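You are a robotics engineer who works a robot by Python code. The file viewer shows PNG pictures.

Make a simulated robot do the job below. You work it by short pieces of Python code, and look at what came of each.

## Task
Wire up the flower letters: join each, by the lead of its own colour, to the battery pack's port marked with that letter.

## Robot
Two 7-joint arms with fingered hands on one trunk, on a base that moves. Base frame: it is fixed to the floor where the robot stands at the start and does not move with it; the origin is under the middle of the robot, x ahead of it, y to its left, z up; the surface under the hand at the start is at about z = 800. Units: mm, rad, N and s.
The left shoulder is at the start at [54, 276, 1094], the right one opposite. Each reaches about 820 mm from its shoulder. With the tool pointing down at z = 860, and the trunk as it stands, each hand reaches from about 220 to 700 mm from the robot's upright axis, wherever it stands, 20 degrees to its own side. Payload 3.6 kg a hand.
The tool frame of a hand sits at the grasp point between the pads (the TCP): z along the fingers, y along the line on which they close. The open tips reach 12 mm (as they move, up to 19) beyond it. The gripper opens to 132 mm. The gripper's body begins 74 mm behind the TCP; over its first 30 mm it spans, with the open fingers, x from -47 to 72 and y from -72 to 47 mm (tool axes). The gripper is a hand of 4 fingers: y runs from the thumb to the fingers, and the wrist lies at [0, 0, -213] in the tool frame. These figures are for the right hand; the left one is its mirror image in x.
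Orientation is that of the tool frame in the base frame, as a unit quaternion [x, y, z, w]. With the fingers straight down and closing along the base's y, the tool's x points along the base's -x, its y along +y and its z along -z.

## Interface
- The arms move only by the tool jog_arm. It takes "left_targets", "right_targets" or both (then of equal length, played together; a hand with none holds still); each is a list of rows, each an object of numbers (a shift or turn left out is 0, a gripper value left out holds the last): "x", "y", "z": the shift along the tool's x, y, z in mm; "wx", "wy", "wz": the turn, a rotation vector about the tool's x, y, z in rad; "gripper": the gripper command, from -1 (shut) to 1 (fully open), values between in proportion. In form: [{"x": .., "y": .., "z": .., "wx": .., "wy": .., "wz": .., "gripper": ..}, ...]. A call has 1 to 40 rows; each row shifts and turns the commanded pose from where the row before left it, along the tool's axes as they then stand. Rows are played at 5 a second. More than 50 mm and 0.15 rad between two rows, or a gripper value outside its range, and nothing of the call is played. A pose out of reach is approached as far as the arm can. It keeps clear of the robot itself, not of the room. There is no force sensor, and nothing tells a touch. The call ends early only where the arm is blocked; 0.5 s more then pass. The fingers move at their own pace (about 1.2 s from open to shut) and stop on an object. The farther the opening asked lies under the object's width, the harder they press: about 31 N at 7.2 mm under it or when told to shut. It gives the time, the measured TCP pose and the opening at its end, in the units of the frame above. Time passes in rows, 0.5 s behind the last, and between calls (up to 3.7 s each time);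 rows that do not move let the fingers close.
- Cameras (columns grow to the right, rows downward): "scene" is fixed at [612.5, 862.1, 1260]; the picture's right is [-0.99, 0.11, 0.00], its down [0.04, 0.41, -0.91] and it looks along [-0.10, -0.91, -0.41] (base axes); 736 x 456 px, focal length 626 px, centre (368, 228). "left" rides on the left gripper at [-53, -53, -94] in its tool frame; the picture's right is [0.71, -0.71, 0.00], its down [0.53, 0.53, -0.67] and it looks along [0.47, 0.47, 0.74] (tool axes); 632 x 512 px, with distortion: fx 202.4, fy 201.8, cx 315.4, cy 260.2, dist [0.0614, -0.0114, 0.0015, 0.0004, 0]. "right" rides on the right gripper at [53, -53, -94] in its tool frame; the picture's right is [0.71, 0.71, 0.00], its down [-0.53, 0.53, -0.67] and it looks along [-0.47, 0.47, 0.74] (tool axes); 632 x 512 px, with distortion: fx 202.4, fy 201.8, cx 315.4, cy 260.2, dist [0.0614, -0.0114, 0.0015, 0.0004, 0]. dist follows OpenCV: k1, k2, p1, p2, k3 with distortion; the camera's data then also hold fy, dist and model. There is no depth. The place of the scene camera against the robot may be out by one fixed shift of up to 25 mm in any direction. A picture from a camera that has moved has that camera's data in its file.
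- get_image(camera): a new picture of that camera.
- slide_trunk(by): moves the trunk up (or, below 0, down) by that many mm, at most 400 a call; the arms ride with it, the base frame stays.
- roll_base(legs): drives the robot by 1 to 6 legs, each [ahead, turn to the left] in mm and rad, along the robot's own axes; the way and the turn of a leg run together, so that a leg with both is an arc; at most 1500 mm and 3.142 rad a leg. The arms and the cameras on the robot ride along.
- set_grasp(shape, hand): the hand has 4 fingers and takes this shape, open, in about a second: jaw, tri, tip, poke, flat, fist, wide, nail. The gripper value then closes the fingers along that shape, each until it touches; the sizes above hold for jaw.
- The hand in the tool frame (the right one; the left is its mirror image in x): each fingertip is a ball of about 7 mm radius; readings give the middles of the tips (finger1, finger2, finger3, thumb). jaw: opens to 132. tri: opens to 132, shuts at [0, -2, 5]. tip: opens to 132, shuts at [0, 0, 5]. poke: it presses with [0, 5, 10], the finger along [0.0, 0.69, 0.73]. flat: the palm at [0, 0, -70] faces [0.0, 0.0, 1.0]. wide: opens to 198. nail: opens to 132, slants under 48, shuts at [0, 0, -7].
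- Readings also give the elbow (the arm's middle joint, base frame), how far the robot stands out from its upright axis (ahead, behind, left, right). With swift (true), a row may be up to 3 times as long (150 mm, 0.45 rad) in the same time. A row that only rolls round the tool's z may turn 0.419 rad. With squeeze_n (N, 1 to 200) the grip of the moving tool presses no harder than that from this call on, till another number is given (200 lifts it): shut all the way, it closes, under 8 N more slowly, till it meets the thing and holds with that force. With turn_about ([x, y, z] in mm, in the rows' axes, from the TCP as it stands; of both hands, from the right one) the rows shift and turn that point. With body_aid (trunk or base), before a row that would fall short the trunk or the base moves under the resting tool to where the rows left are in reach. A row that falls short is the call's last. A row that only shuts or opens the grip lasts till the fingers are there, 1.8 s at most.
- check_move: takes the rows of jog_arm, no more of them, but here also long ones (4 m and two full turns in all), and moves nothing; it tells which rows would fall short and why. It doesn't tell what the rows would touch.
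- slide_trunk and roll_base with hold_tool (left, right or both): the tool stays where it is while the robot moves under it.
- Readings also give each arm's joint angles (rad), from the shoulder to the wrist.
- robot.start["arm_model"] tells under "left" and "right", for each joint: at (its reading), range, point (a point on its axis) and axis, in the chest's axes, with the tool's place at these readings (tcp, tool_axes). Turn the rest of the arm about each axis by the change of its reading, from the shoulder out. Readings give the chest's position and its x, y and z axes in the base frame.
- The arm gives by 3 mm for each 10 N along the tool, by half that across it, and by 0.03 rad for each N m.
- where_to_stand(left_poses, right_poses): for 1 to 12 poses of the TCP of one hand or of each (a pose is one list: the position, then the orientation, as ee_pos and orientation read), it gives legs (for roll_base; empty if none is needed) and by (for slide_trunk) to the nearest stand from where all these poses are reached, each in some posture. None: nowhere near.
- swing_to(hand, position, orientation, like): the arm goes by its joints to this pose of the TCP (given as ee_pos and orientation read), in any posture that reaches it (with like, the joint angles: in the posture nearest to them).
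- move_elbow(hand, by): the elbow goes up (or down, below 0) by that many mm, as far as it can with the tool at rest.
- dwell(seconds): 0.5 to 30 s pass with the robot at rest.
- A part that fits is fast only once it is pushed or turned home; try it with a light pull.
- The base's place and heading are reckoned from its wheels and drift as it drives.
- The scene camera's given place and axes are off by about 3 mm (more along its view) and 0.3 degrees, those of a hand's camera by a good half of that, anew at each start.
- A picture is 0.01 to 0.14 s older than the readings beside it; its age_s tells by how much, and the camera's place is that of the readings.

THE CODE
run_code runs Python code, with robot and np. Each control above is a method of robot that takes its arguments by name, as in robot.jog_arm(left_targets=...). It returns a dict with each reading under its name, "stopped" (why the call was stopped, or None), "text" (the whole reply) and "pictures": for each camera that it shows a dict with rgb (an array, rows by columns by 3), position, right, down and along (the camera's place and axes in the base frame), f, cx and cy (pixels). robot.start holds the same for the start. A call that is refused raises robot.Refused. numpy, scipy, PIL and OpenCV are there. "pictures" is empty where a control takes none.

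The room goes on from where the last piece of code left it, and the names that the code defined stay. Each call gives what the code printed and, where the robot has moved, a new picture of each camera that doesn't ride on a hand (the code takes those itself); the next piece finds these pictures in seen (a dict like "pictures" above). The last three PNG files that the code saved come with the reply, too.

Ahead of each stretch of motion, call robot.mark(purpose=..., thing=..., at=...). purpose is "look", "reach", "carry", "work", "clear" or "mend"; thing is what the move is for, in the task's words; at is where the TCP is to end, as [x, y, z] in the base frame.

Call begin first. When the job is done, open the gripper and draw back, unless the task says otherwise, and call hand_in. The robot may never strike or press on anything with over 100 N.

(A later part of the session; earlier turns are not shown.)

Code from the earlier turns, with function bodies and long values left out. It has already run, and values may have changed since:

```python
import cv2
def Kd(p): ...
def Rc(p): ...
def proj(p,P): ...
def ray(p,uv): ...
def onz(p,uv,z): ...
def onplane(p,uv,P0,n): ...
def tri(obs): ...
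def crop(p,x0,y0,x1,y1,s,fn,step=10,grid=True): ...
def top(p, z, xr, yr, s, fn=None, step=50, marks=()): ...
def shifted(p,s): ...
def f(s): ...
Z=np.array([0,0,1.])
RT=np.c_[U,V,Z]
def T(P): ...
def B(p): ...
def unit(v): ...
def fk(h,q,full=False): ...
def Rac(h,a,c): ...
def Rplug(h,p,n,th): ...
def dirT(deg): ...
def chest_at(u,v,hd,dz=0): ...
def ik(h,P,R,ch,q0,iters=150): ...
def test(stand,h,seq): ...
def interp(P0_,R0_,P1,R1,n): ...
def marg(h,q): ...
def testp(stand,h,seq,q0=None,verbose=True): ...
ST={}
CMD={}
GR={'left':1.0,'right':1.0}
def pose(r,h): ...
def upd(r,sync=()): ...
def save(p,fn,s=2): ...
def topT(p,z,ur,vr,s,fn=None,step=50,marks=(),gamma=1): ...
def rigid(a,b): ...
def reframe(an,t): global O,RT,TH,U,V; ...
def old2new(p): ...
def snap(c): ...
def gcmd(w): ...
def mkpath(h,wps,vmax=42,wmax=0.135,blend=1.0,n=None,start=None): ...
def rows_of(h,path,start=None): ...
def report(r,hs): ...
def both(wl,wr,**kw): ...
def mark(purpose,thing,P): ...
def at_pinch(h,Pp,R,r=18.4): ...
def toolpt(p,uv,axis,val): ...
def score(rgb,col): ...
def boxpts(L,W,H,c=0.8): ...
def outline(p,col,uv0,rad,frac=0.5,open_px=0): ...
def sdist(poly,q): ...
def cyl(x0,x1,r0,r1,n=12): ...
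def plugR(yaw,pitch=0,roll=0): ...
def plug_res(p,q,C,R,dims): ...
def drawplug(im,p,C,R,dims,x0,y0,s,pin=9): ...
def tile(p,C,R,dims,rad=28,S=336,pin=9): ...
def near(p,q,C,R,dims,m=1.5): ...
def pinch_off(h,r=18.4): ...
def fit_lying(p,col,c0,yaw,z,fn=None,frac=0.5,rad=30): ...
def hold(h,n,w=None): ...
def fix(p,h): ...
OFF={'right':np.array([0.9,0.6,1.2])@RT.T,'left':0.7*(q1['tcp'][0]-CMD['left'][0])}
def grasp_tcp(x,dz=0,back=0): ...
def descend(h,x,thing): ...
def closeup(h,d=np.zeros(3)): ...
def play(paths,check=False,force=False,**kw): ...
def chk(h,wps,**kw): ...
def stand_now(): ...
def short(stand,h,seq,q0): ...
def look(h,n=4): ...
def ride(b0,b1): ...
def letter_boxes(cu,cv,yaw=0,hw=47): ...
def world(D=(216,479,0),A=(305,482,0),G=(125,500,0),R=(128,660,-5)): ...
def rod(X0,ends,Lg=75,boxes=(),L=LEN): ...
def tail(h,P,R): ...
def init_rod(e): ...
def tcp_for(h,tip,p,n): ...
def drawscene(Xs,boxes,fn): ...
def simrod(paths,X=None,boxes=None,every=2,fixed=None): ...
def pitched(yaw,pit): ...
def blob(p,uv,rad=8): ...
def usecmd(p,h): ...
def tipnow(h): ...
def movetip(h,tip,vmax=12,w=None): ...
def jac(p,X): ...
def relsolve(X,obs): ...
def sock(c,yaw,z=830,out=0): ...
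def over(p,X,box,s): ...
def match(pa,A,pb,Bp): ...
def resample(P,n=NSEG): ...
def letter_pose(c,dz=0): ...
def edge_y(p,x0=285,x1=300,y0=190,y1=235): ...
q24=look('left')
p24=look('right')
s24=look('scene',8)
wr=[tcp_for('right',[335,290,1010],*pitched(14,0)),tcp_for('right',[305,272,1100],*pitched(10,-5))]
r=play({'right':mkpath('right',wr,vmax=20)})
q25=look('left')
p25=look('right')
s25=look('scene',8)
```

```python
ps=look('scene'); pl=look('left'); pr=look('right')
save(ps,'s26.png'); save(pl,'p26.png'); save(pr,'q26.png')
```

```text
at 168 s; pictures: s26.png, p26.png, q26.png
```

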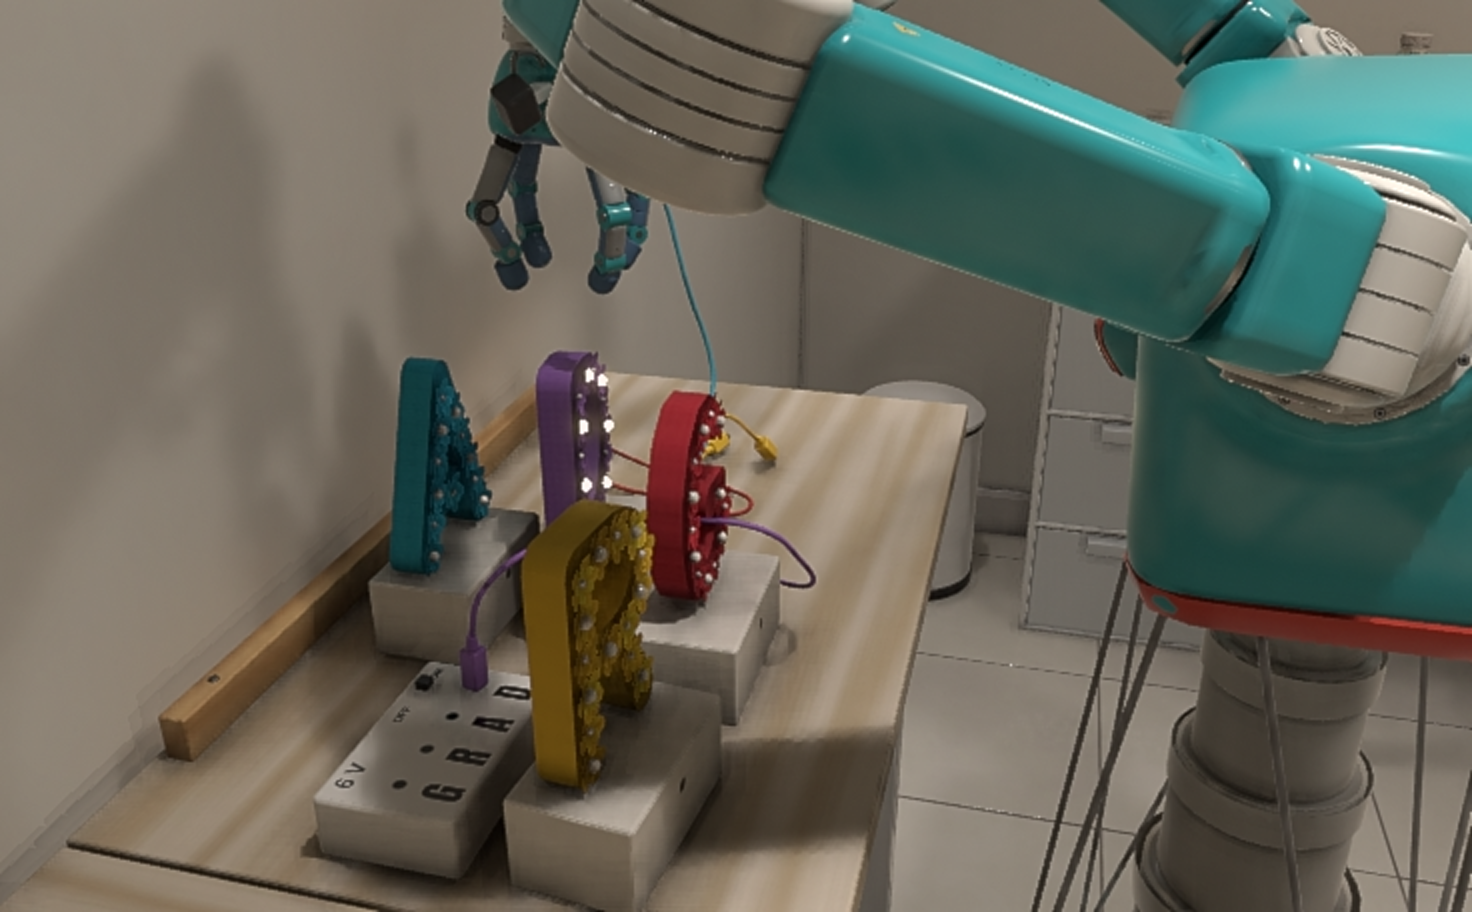

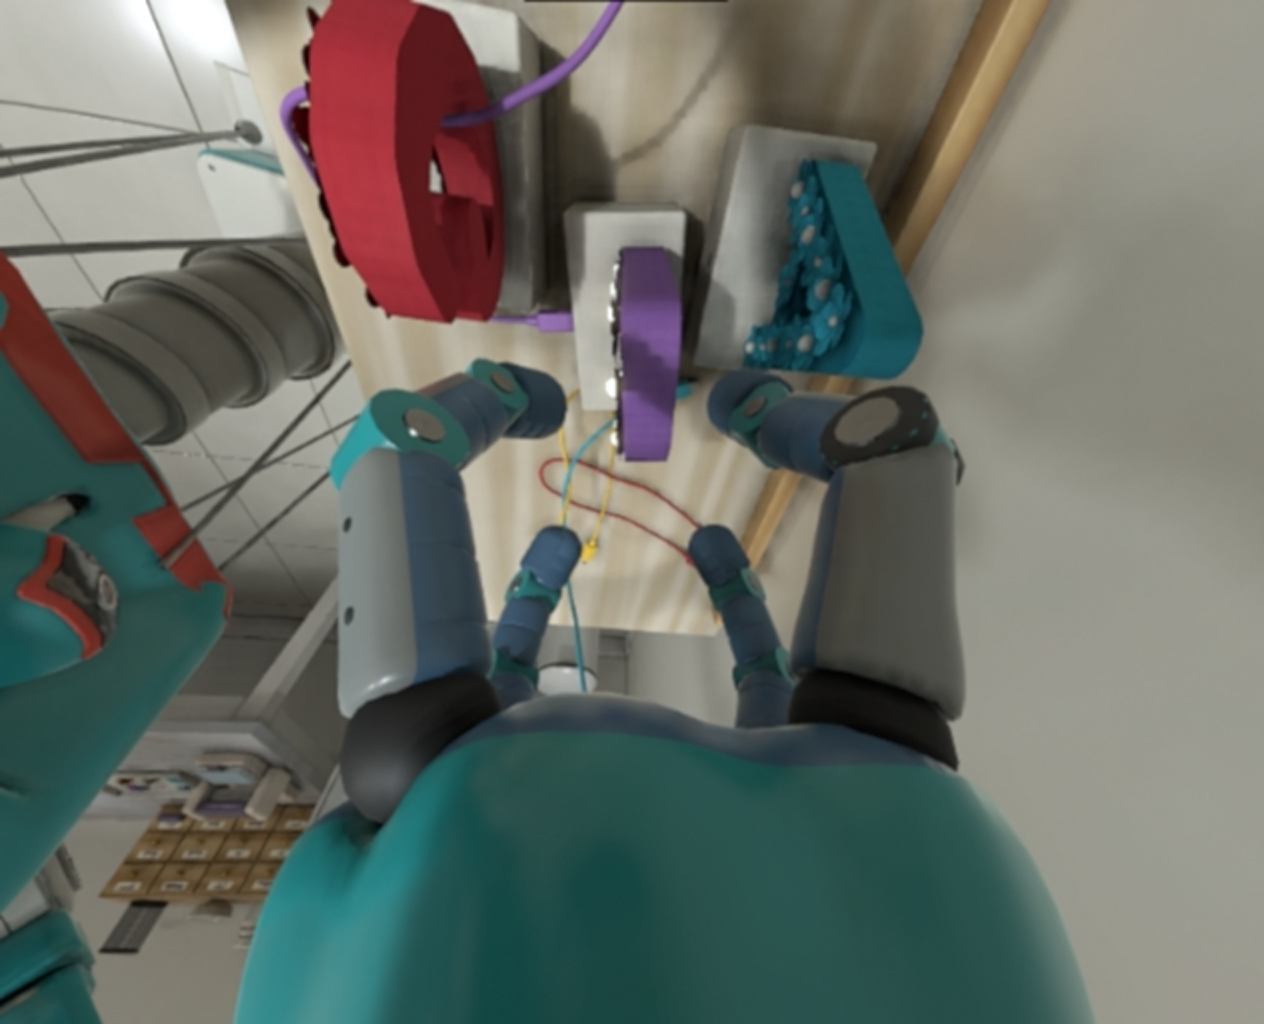

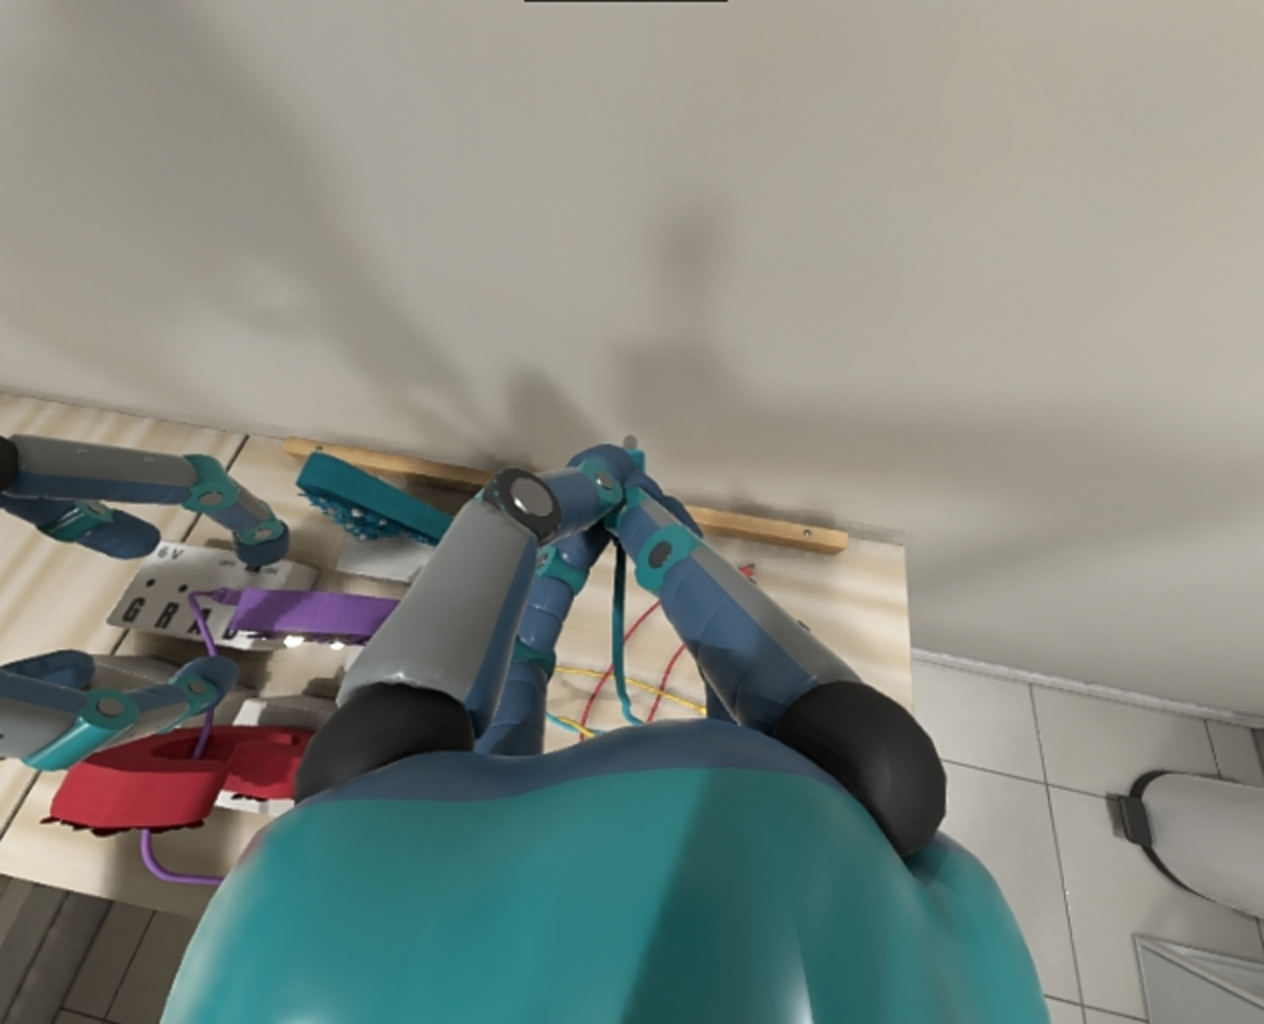

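```python
crop(pl,250,180,380,330,8,'a.png',10)
crop(ps,290,150,430,290,8,'b.png',10)
crop(pr,250,260,420,390,7,'c.png',10)
print(CMD['right'][0],T(CMD['right'][0]),T(CMD['left'][0]),OFF,GR)
```

```text
[ 590.2  -95.6 1112.4] [ 274.8  266.7 1112.4] [ 227.2  452.7 1050.5] {'right': array([1. , 0.4, 0.5]), 'left': array([0., 0., 0.])} {'left': -0.12121212121212122, 'right': -1.0}
at 168 s; pictures: a.png, b.png, c.png
```

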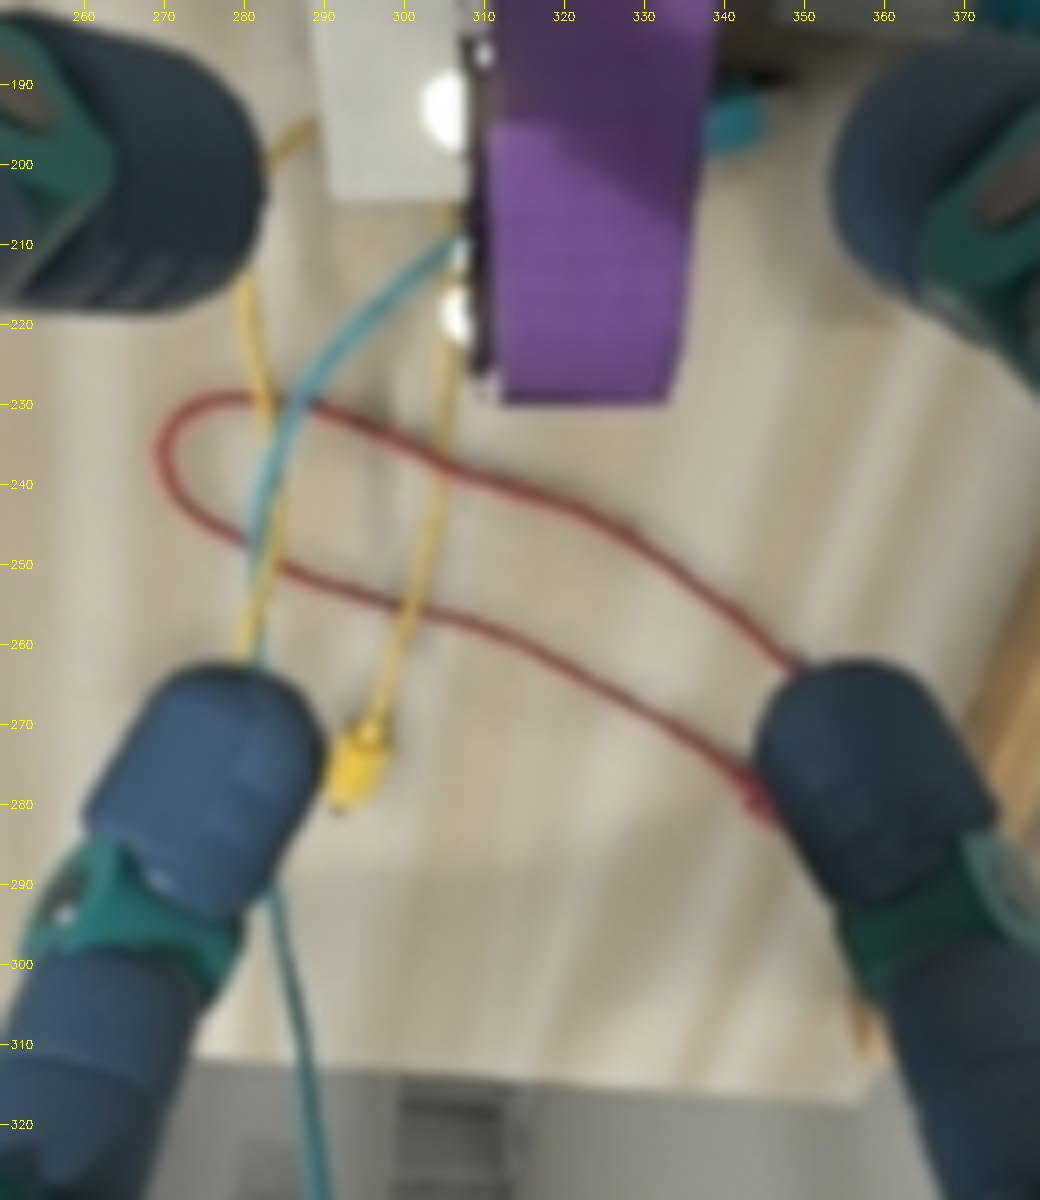

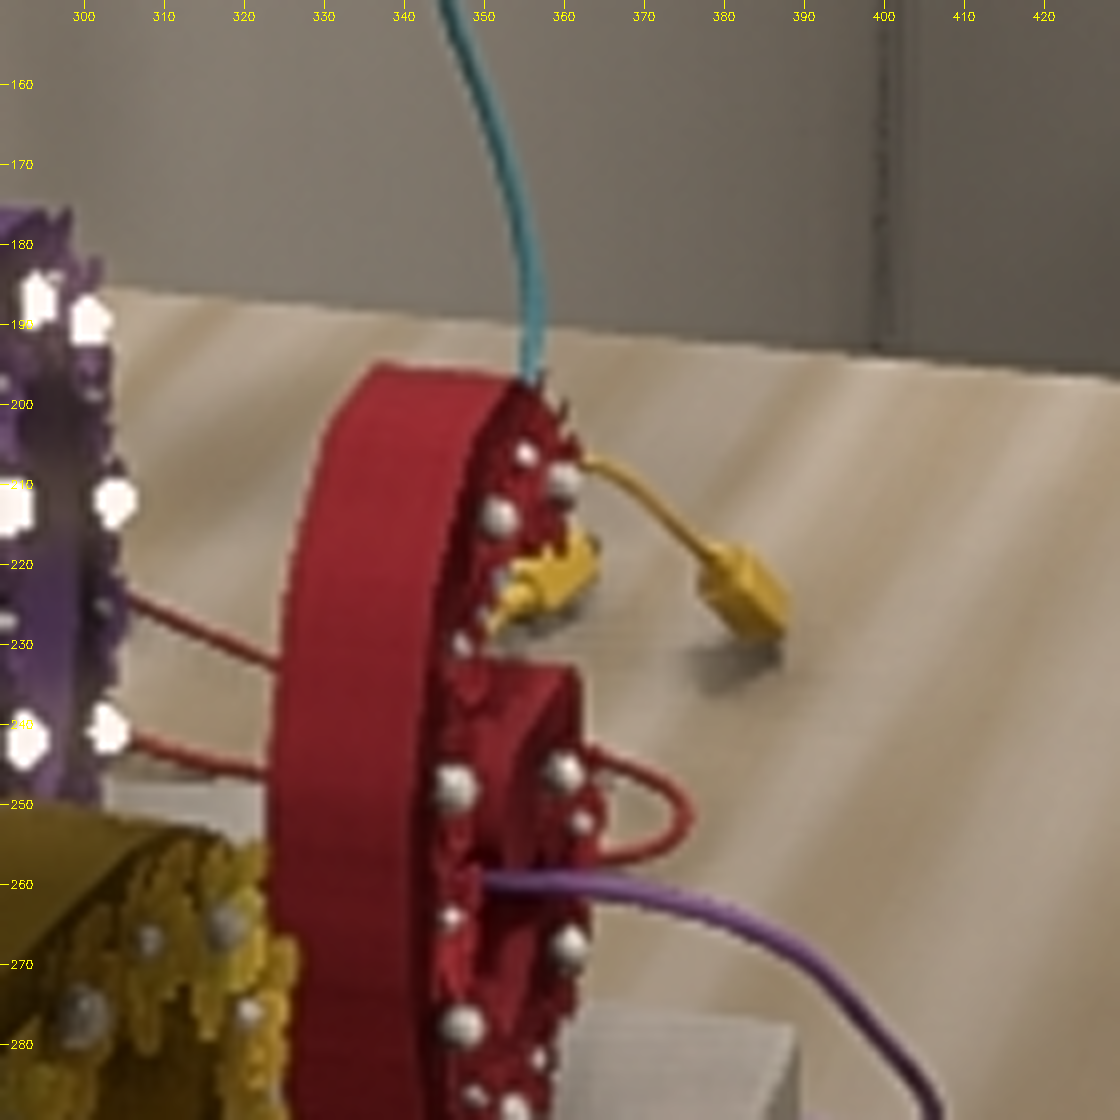

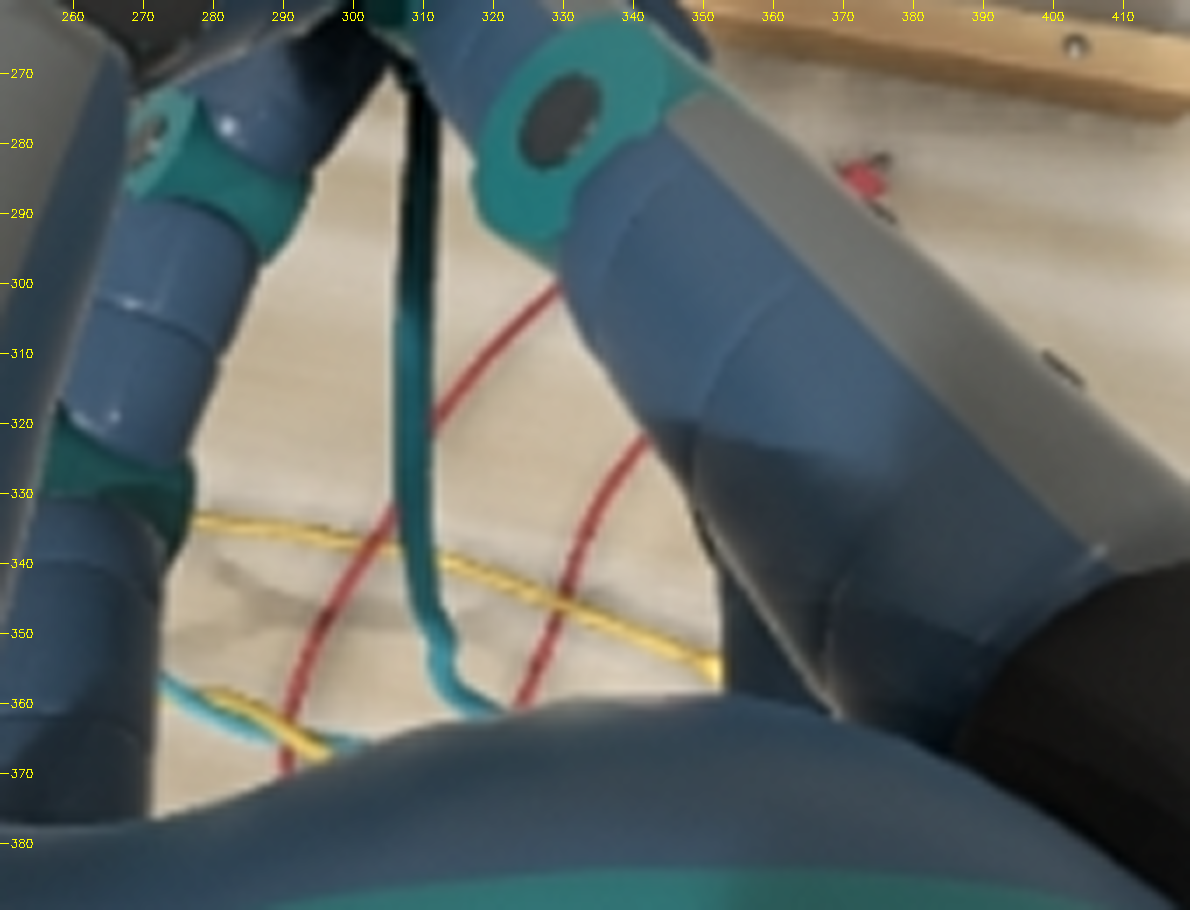

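```python
r=ST['r']; qR=np.array(r['right_joint angles']); qL=np.array(r['left_joint angles']); print(qR.round(2),qL.round(2),stand_now())
st=stand_now()
for yaw,pit in [(10,-35),(20,-50),(35,-50),(20,-65)]:
    p,n=pitched(yaw,pit)
    print(yaw,pit)
    seq=[]
    for nm,tip in [('a',(225,265,1240)),('b',(195,262,1345))]:
        P,R=tcp_for('right',np.array(tip,float),p,n); seq.append((nm,T(P),R))
    testp(st,'right',seq,qR)
for ny in (45,60,75,90,110):
    seq=[]
    for nm,tip in [('pre',(150,300,950)),('g',(150,250,880)),('up',(290,400,1030)),('port',(233,641,1030)),('in',(233,641,830))]:
        P,R=tcp_for('left',np.array(tip,float),-Z,dirT(ny)); seq.append((nm,T(P),R))
    print(ny); short(st,'left',seq,qL)
print(T(ps['position']), r.keys())
```

```text
[ 2.3  0.6 -1.7  1.8  1.  -1.  -2.2] [ 1.8  1.1 -1.2  1.6 -1.2  1.8  2. ] (np.float64(-266.79928749381423), np.float64(284.3113925927306), np.float64(-6.546668517584811))
10 -35
right a        ep    0/   0 m 0.37@4 q [ 2.35  0.72 -1.56  2.14  0.59 -1.46 -1.96] el [ -30.  -51. 1321.] wr [ -17.  222. 1228.]
right b        ep    0/   0 m 0.50@4 q [ 2.46  0.81 -1.37  2.01  0.84 -1.4  -2.22] el [ -67.  -69. 1348.] wr [ -47.  219. 1333.]
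20 -50
right a        ep    0/   0 m 0.27@4 q [ 2.15  0.77 -1.61  2.24  0.05 -1.46 -1.88] el [   1.  -84. 1271.] wr [   5.  185. 1165.]
right b        ep    0/   0 m 0.33@4 q [ 2.31  0.89 -1.42  2.19  0.35 -1.32 -2.03] el [ -45. -103. 1315.] wr [ -25.  182. 1270.]
35 -50
right a        ep    0/   0 m 0.26@4 q [ 1.98  0.94 -1.53  2.25 -0.17 -1.07 -1.83] el [  -8. -147. 1235.] wr [  33.  131. 1165.]
right b        ep    0/   0 m 0.31@4 q [ 2.21  1.05 -1.42  2.2   0.18 -0.93 -1.94] el [ -56. -155. 1291.] wr [   3.  128. 1270.]
20 -65
right a        ep    0/   0 m 0.35@4 q [ 1.93  0.67 -1.59  2.16 -0.39 -1.59 -1.92] el [  37.  -77. 1207.] wr [  31.  194. 1107.]
right b        ep    0/   0 m 0.32@4 q [ 2.11  0.79 -1.42  2.19 -0.1  -1.49 -2.01] el [   0.  -93. 1267.] wr [   1.  191. 1212.]
45
  left pre:0.65@6 g:0.75@2 up:0.16@6 port:0.07@6 in:0.43@6
60
  left pre:0.75@4 g:0.81@4 up:0.36@6 port:0.19@6 in:0.56@6
75
  left pre:0.59@4 g:0.65@4 up:0.52@6 port:0.31@6 in:0.71@6
90
  left pre:0.45@4 g:0.51@4 up:0.70@6 port:0.45@6 in:0.89@6
110
  left pre:0.22@7 g:0.16@7 up:0.68@6 port:0.62@6 in:0.76@4
[ -63.1 1152.8 1251.2] dict_keys(['stopped', 'text', 'time', 'left_ee_pos', 'left_orientation', 'left_finger_gap', 'left_shape', 'left_fingertips', 'left_joint angles', 'left_elbow', 'right_ee_pos', 'right_orientation', 'right_finger_gap', 'right_shape', 'right_fingertips', 'right_joint angles', 'right_elbow', "right joints allow a turn about the tool's z of", 'trunk travel left (down, up)', 'robot x, y, heading', 'stands out', 'chest position', 'chest axes', 'pictures'])
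at 168 s; pictures: none, as the robot has not moved
```

```python
p,n=pitched(18,-40); P,R=tcp_for('right',np.array([212,262,1268.]),p,n)
mark('carry','teal lead',P)
r=play({'right':mkpath('right',[(P,R)],vmax=22,wmax=0.09)})
report(r,['right'])
```

```text
right tcp [ 182.9  254.2 1259.3] err [ 1.6  2.2 -1.2] rot [-2. -2.  1.] gap 1.3 q [ 2.4   0.84 -1.62  2.21  0.46 -1.3  -1.9 ] el [ -54.  -86. 1328.]
right tcp [ 182.9  254.2 1259.3] err [ 1.6  2.2 -1.2] rot [-2. -2.  1.] gap 1.3 q [ 2.4   0.84 -1.62  2.21  0.46 -1.3  -1.9 ] el [ -54.  -86. 1328.]
at 171 s; pictures: scene
```

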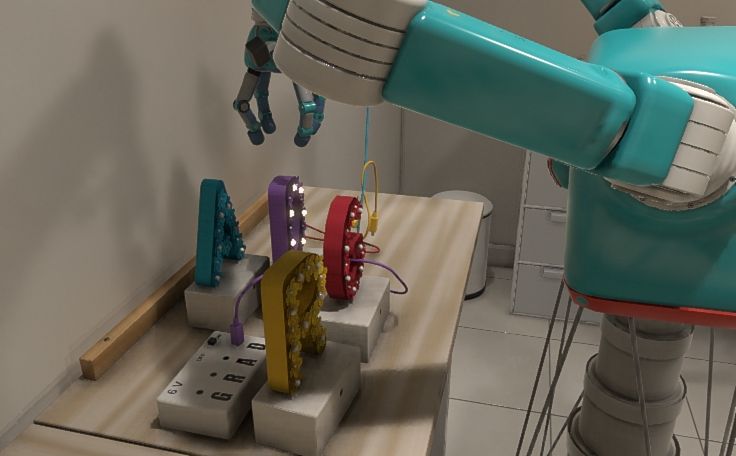

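```python
ps=look('scene'); pl=look('left'); pr=look('right')
crop(ps,250,0,470,300,4,'a.png',20); crop(pl,230,170,400,370,6,'b.png',10); save(pr,'c.png')
```

```text
at 172 s; pictures: a.png, b.png, c.png
```

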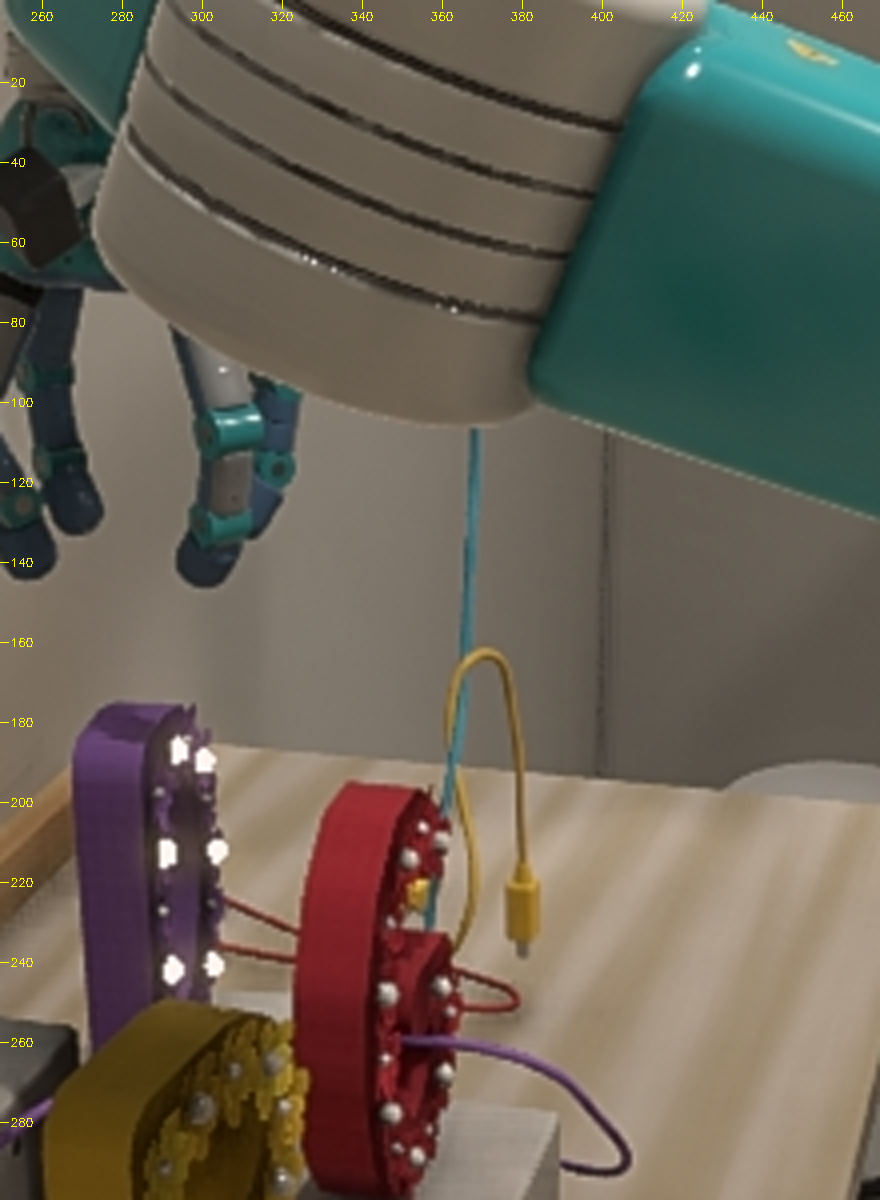

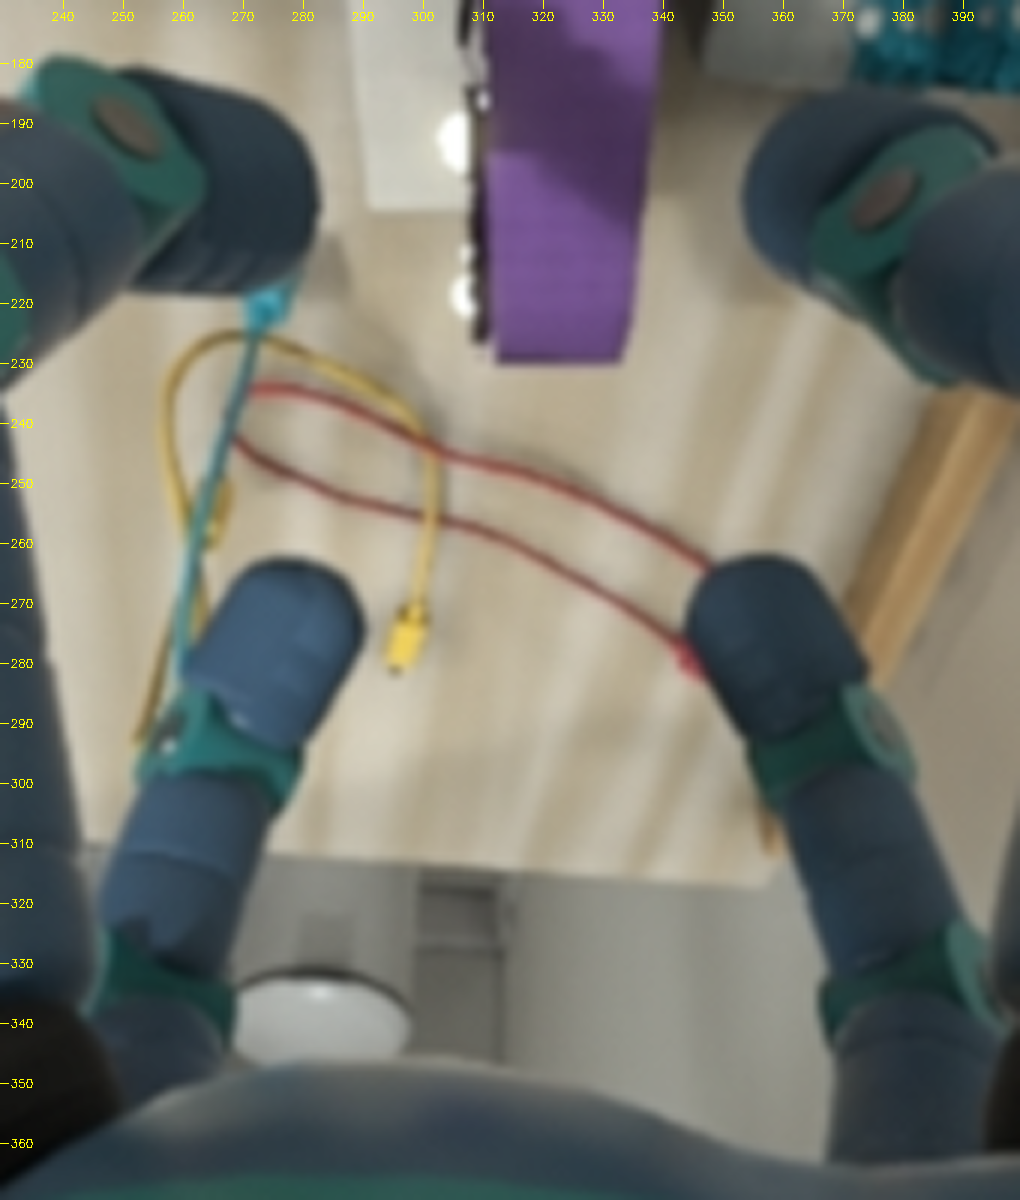

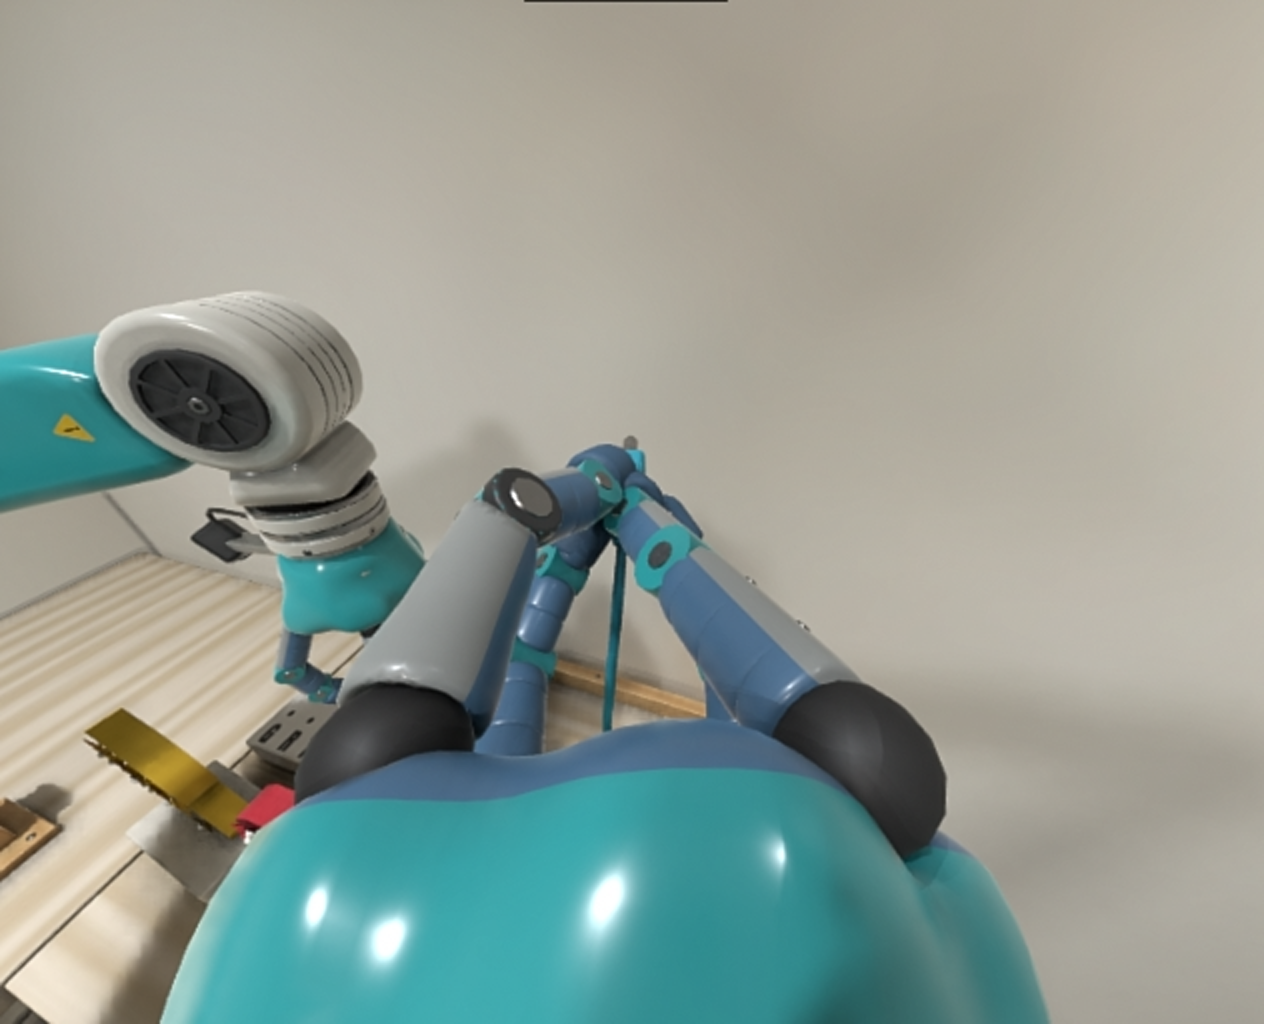

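```python
crop(ps,340,145,400,265,10,'a.png',10)
crop(pl,240,205,310,305,12,'b.png',10)
for nm,a,b in [('Y1 body',(380.3,227),(265,254)),('arch top',(371,162.5),(253,297)),('cross low',(363.5,190),(261.5,258)),('bulge',(368,215),(258,238)),('T2 tail',(357,230),(273,222))]:
    X,res=tri([(ps,np.array(a)),(pl,np.array(b))]); print(nm,T(X).round(),res)
r=ST['r']; qR=np.array(r['right_joint angles'])
for yaw,pit in [(20,-50),(40,-50),(20,-70),(0,-60)]:
    p,n=pitched(yaw,pit); P,R=tcp_for('right',np.array([115,235,1305.])+44*(p@RT),p,n); print(yaw,pit); testp(st,'right',[('b',T(P),R)],qR); print(chk('right',[(P,R)]))
for ny in (45,60,75,90):
    seq=[]
    for nm,tip in [('pre',(100,280,950)),('g',(95,220,870))]:
        P,R=tcp_for('left',np.array(tip,float),-Z,dirT(ny)); seq.append((nm,T(P),R))
    print(ny); short(st,'left',seq,qL)
```

```text
Y1 body [148. 261. 845.] [array([ 0.4, -0.3]), array([ 0.3, -0.2])]
arch top [156. 283. 962.] [array([ 1.7, -1.9]), array([ 1.9, -2. ])]
cross low [160. 325. 929.] [array([-0.6,  0.4]), array([-0.6,  0.4])]
bulge [149. 335. 895.] [array([ 0., -0.]), array([ 0., -0.])]
T2 tail [165. 350. 874.] [array([-2.2,  1.1]), array([-2.1,  1.1])]
20 -50
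right b        ep    0/   0 m 0.14@4 q [ 2.37  0.96 -1.38  2.37  0.44 -1.44 -2.  ] el [ -67. -118. 1327.] wr [ -78.  165. 1264.]
every row is in reach
40 -50
right b        ep    0/   0 m 0.13@4 q [ 2.21  1.17 -1.37  2.38  0.21 -0.92 -1.91] el [ -82. -183. 1289.] wr [ -43.  103. 1264.]
every row is in reach
20 -70
right b        ep    0/   0 m 0.11@4 q [ 2.22  0.84 -1.48  2.4  -0.11 -1.7  -1.95] el [ -22.  -97. 1294.] wr [ -53.  174. 1196.]
every row is in reach
0 -60
right b        ep    0/   0 m 0.14@6 q [ 2.63  0.67 -1.66  2.27  0.51 -1.87 -1.82] el [ -87.  -16. 1373.] wr [ -80.  235. 1228.]
every row is in reach
45
  left pre:0.72@4 g:0.70@2
60
  left pre:0.57@4 g:0.66@4
75
  left pre:0.43@4 g:0.51@4
90
  left pre:0.30@4 g:0.38@4
at 172 s; pictures: scene, a.png, b.png
```

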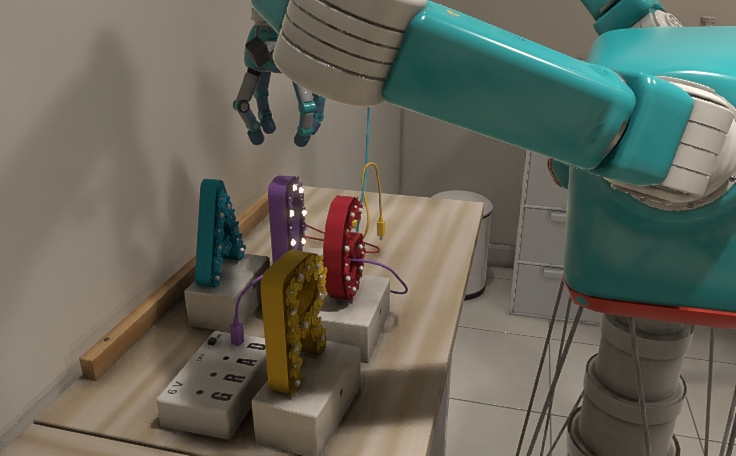

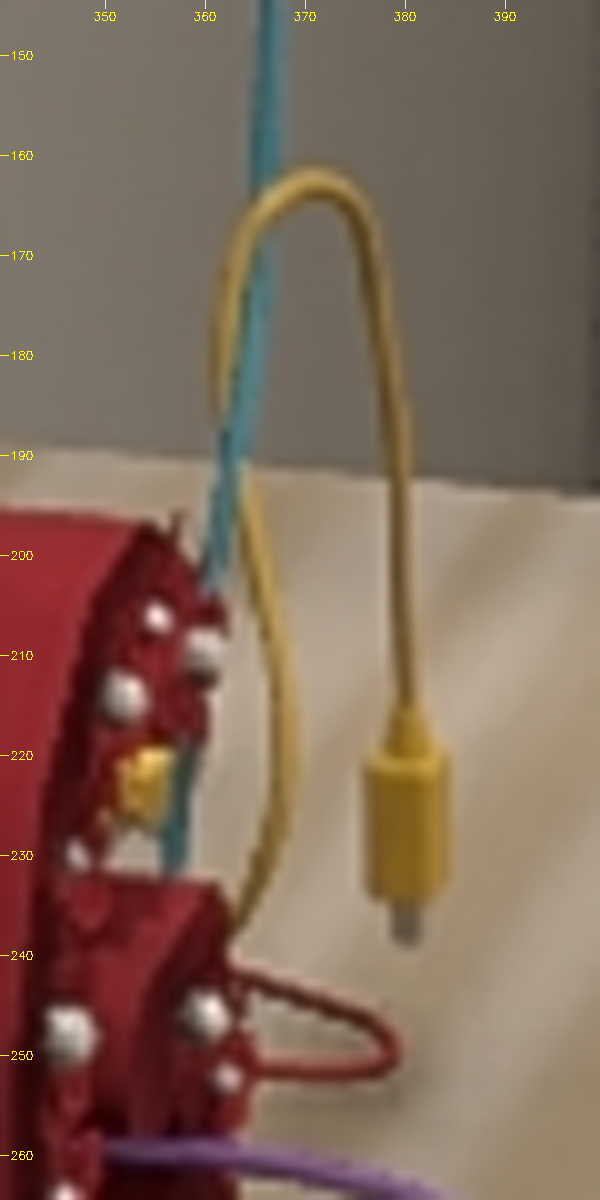

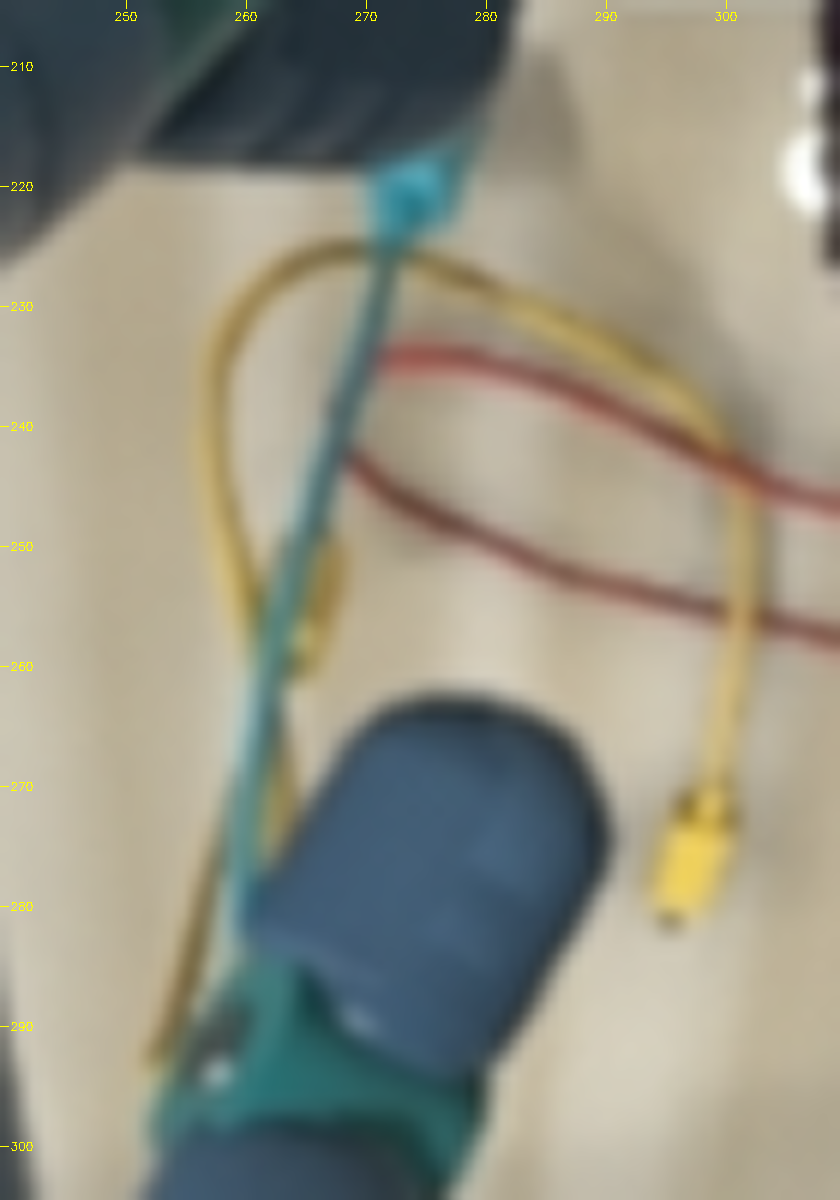

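```python
p,n=pitched(20,-50); P,R=tcp_for('right',np.array([118,240,1310.])+44*(p@RT),p,n)
mark('carry','teal lead',P)
r=play({'right':mkpath('right',[(P,R)],vmax=18,wmax=0.09,blend=1.5)})
report(r,['right'])
```

```text
right tcp [ 118.6  239.6 1330. ] err [ 2.6  0.4 -0.7] rot [3. 0. 4.] gap 1.3 q [ 2.5   0.96 -1.53  2.33  0.45 -1.36 -1.91] el [ -92. -110. 1348.]
right tcp [ 118.6  239.6 1330. ] err [ 2.6  0.4 -0.7] rot [3. 0. 4.] gap 1.3 q [ 2.5   0.96 -1.53  2.33  0.45 -1.36 -1.91] el [ -92. -110. 1348.]
at 175 s; pictures: scene
```

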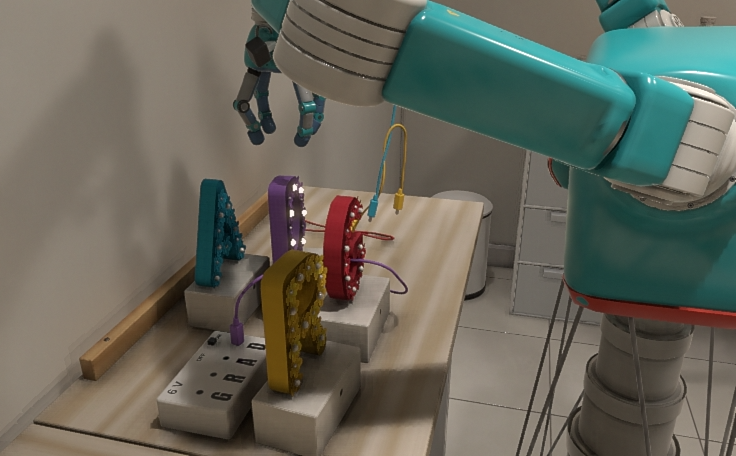

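```python
ps=look('scene'); pl=look('left')
crop(ps,280,80,470,300,5,'a.png',10); crop(pl,190,170,400,370,5,'b.png',10)
```

```text
at 177 s; pictures: a.png, b.png
```

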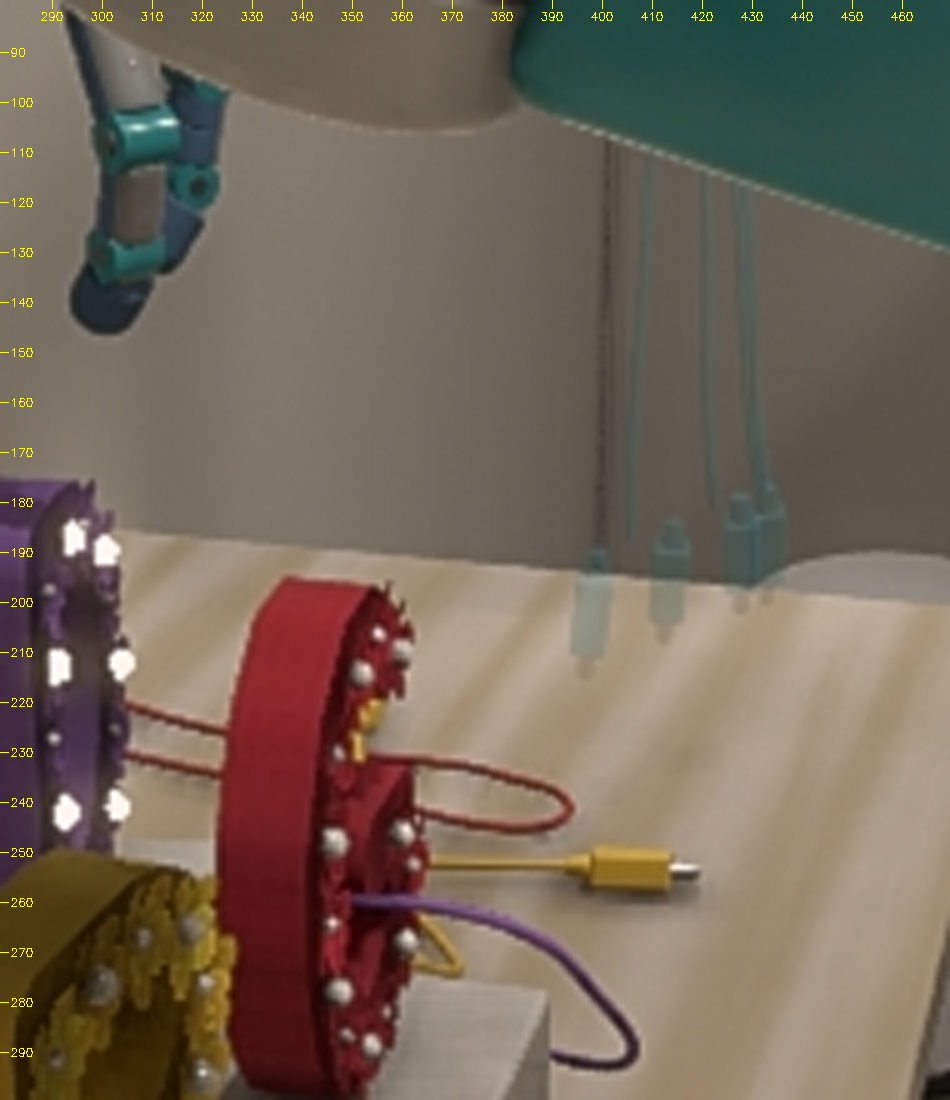

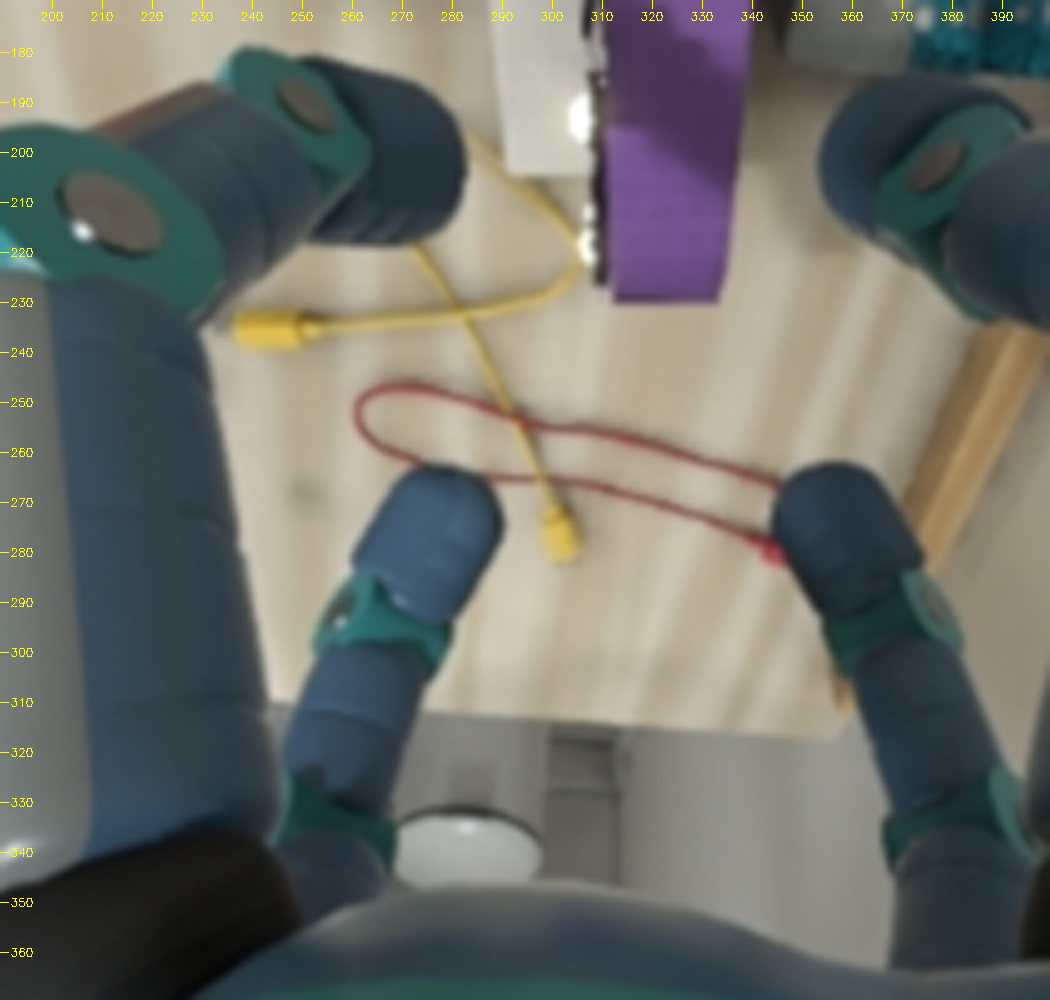

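```python
topT(pl,803,(0,400),(60,460),2.4,'a.png')
def tealplug(p):
    a=p['rgb'].astype(int); m=((a[...,2]-a[...,0]>35)&(a[...,1]-a[...,0]>30)); m[:150]=0; m[260:]=0; m[:,:365]=0; m[:,470:]=0
    m=cv2.morphologyEx(m.astype(np.uint8),cv2.MORPH_OPEN,np.ones((5,4),np.uint8)); ys,xs=np.nonzero(m)
    return (xs.mean().round(1),ys.mean().round(1),len(xs)) if len(xs) else None
for i in range(14):
    r_=robot.get_image(camera='scene'); print(r_.get('time'),tealplug(r_['pictures']['scene']))
```

```text
None (np.float64(416.6), np.float64(196.0), 103)
None (np.float64(416.6), np.float64(196.1), 102)
None (np.float64(416.6), np.float64(196.0), 103)
None (np.float64(416.6), np.float64(196.1), 103)
None (np.float64(416.6), np.float64(196.1), 103)
None (np.float64(416.6), np.float64(196.1), 104)
None (np.float64(416.6), np.float64(196.1), 103)
None (np.float64(416.6), np.float64(196.1), 104)
None (np.float64(416.6), np.float64(196.1), 102)
None (np.float64(416.6), np.float64(196.1), 103)
None (np.float64(416.6), np.float64(196.1), 102)
None (np.float64(416.6), np.float64(196.1), 103)
None (np.float64(416.6), np.float64(196.1), 103)
None (np.float64(416.6), np.float64(196.1), 102)
at 180 s; pictures: a.png
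```

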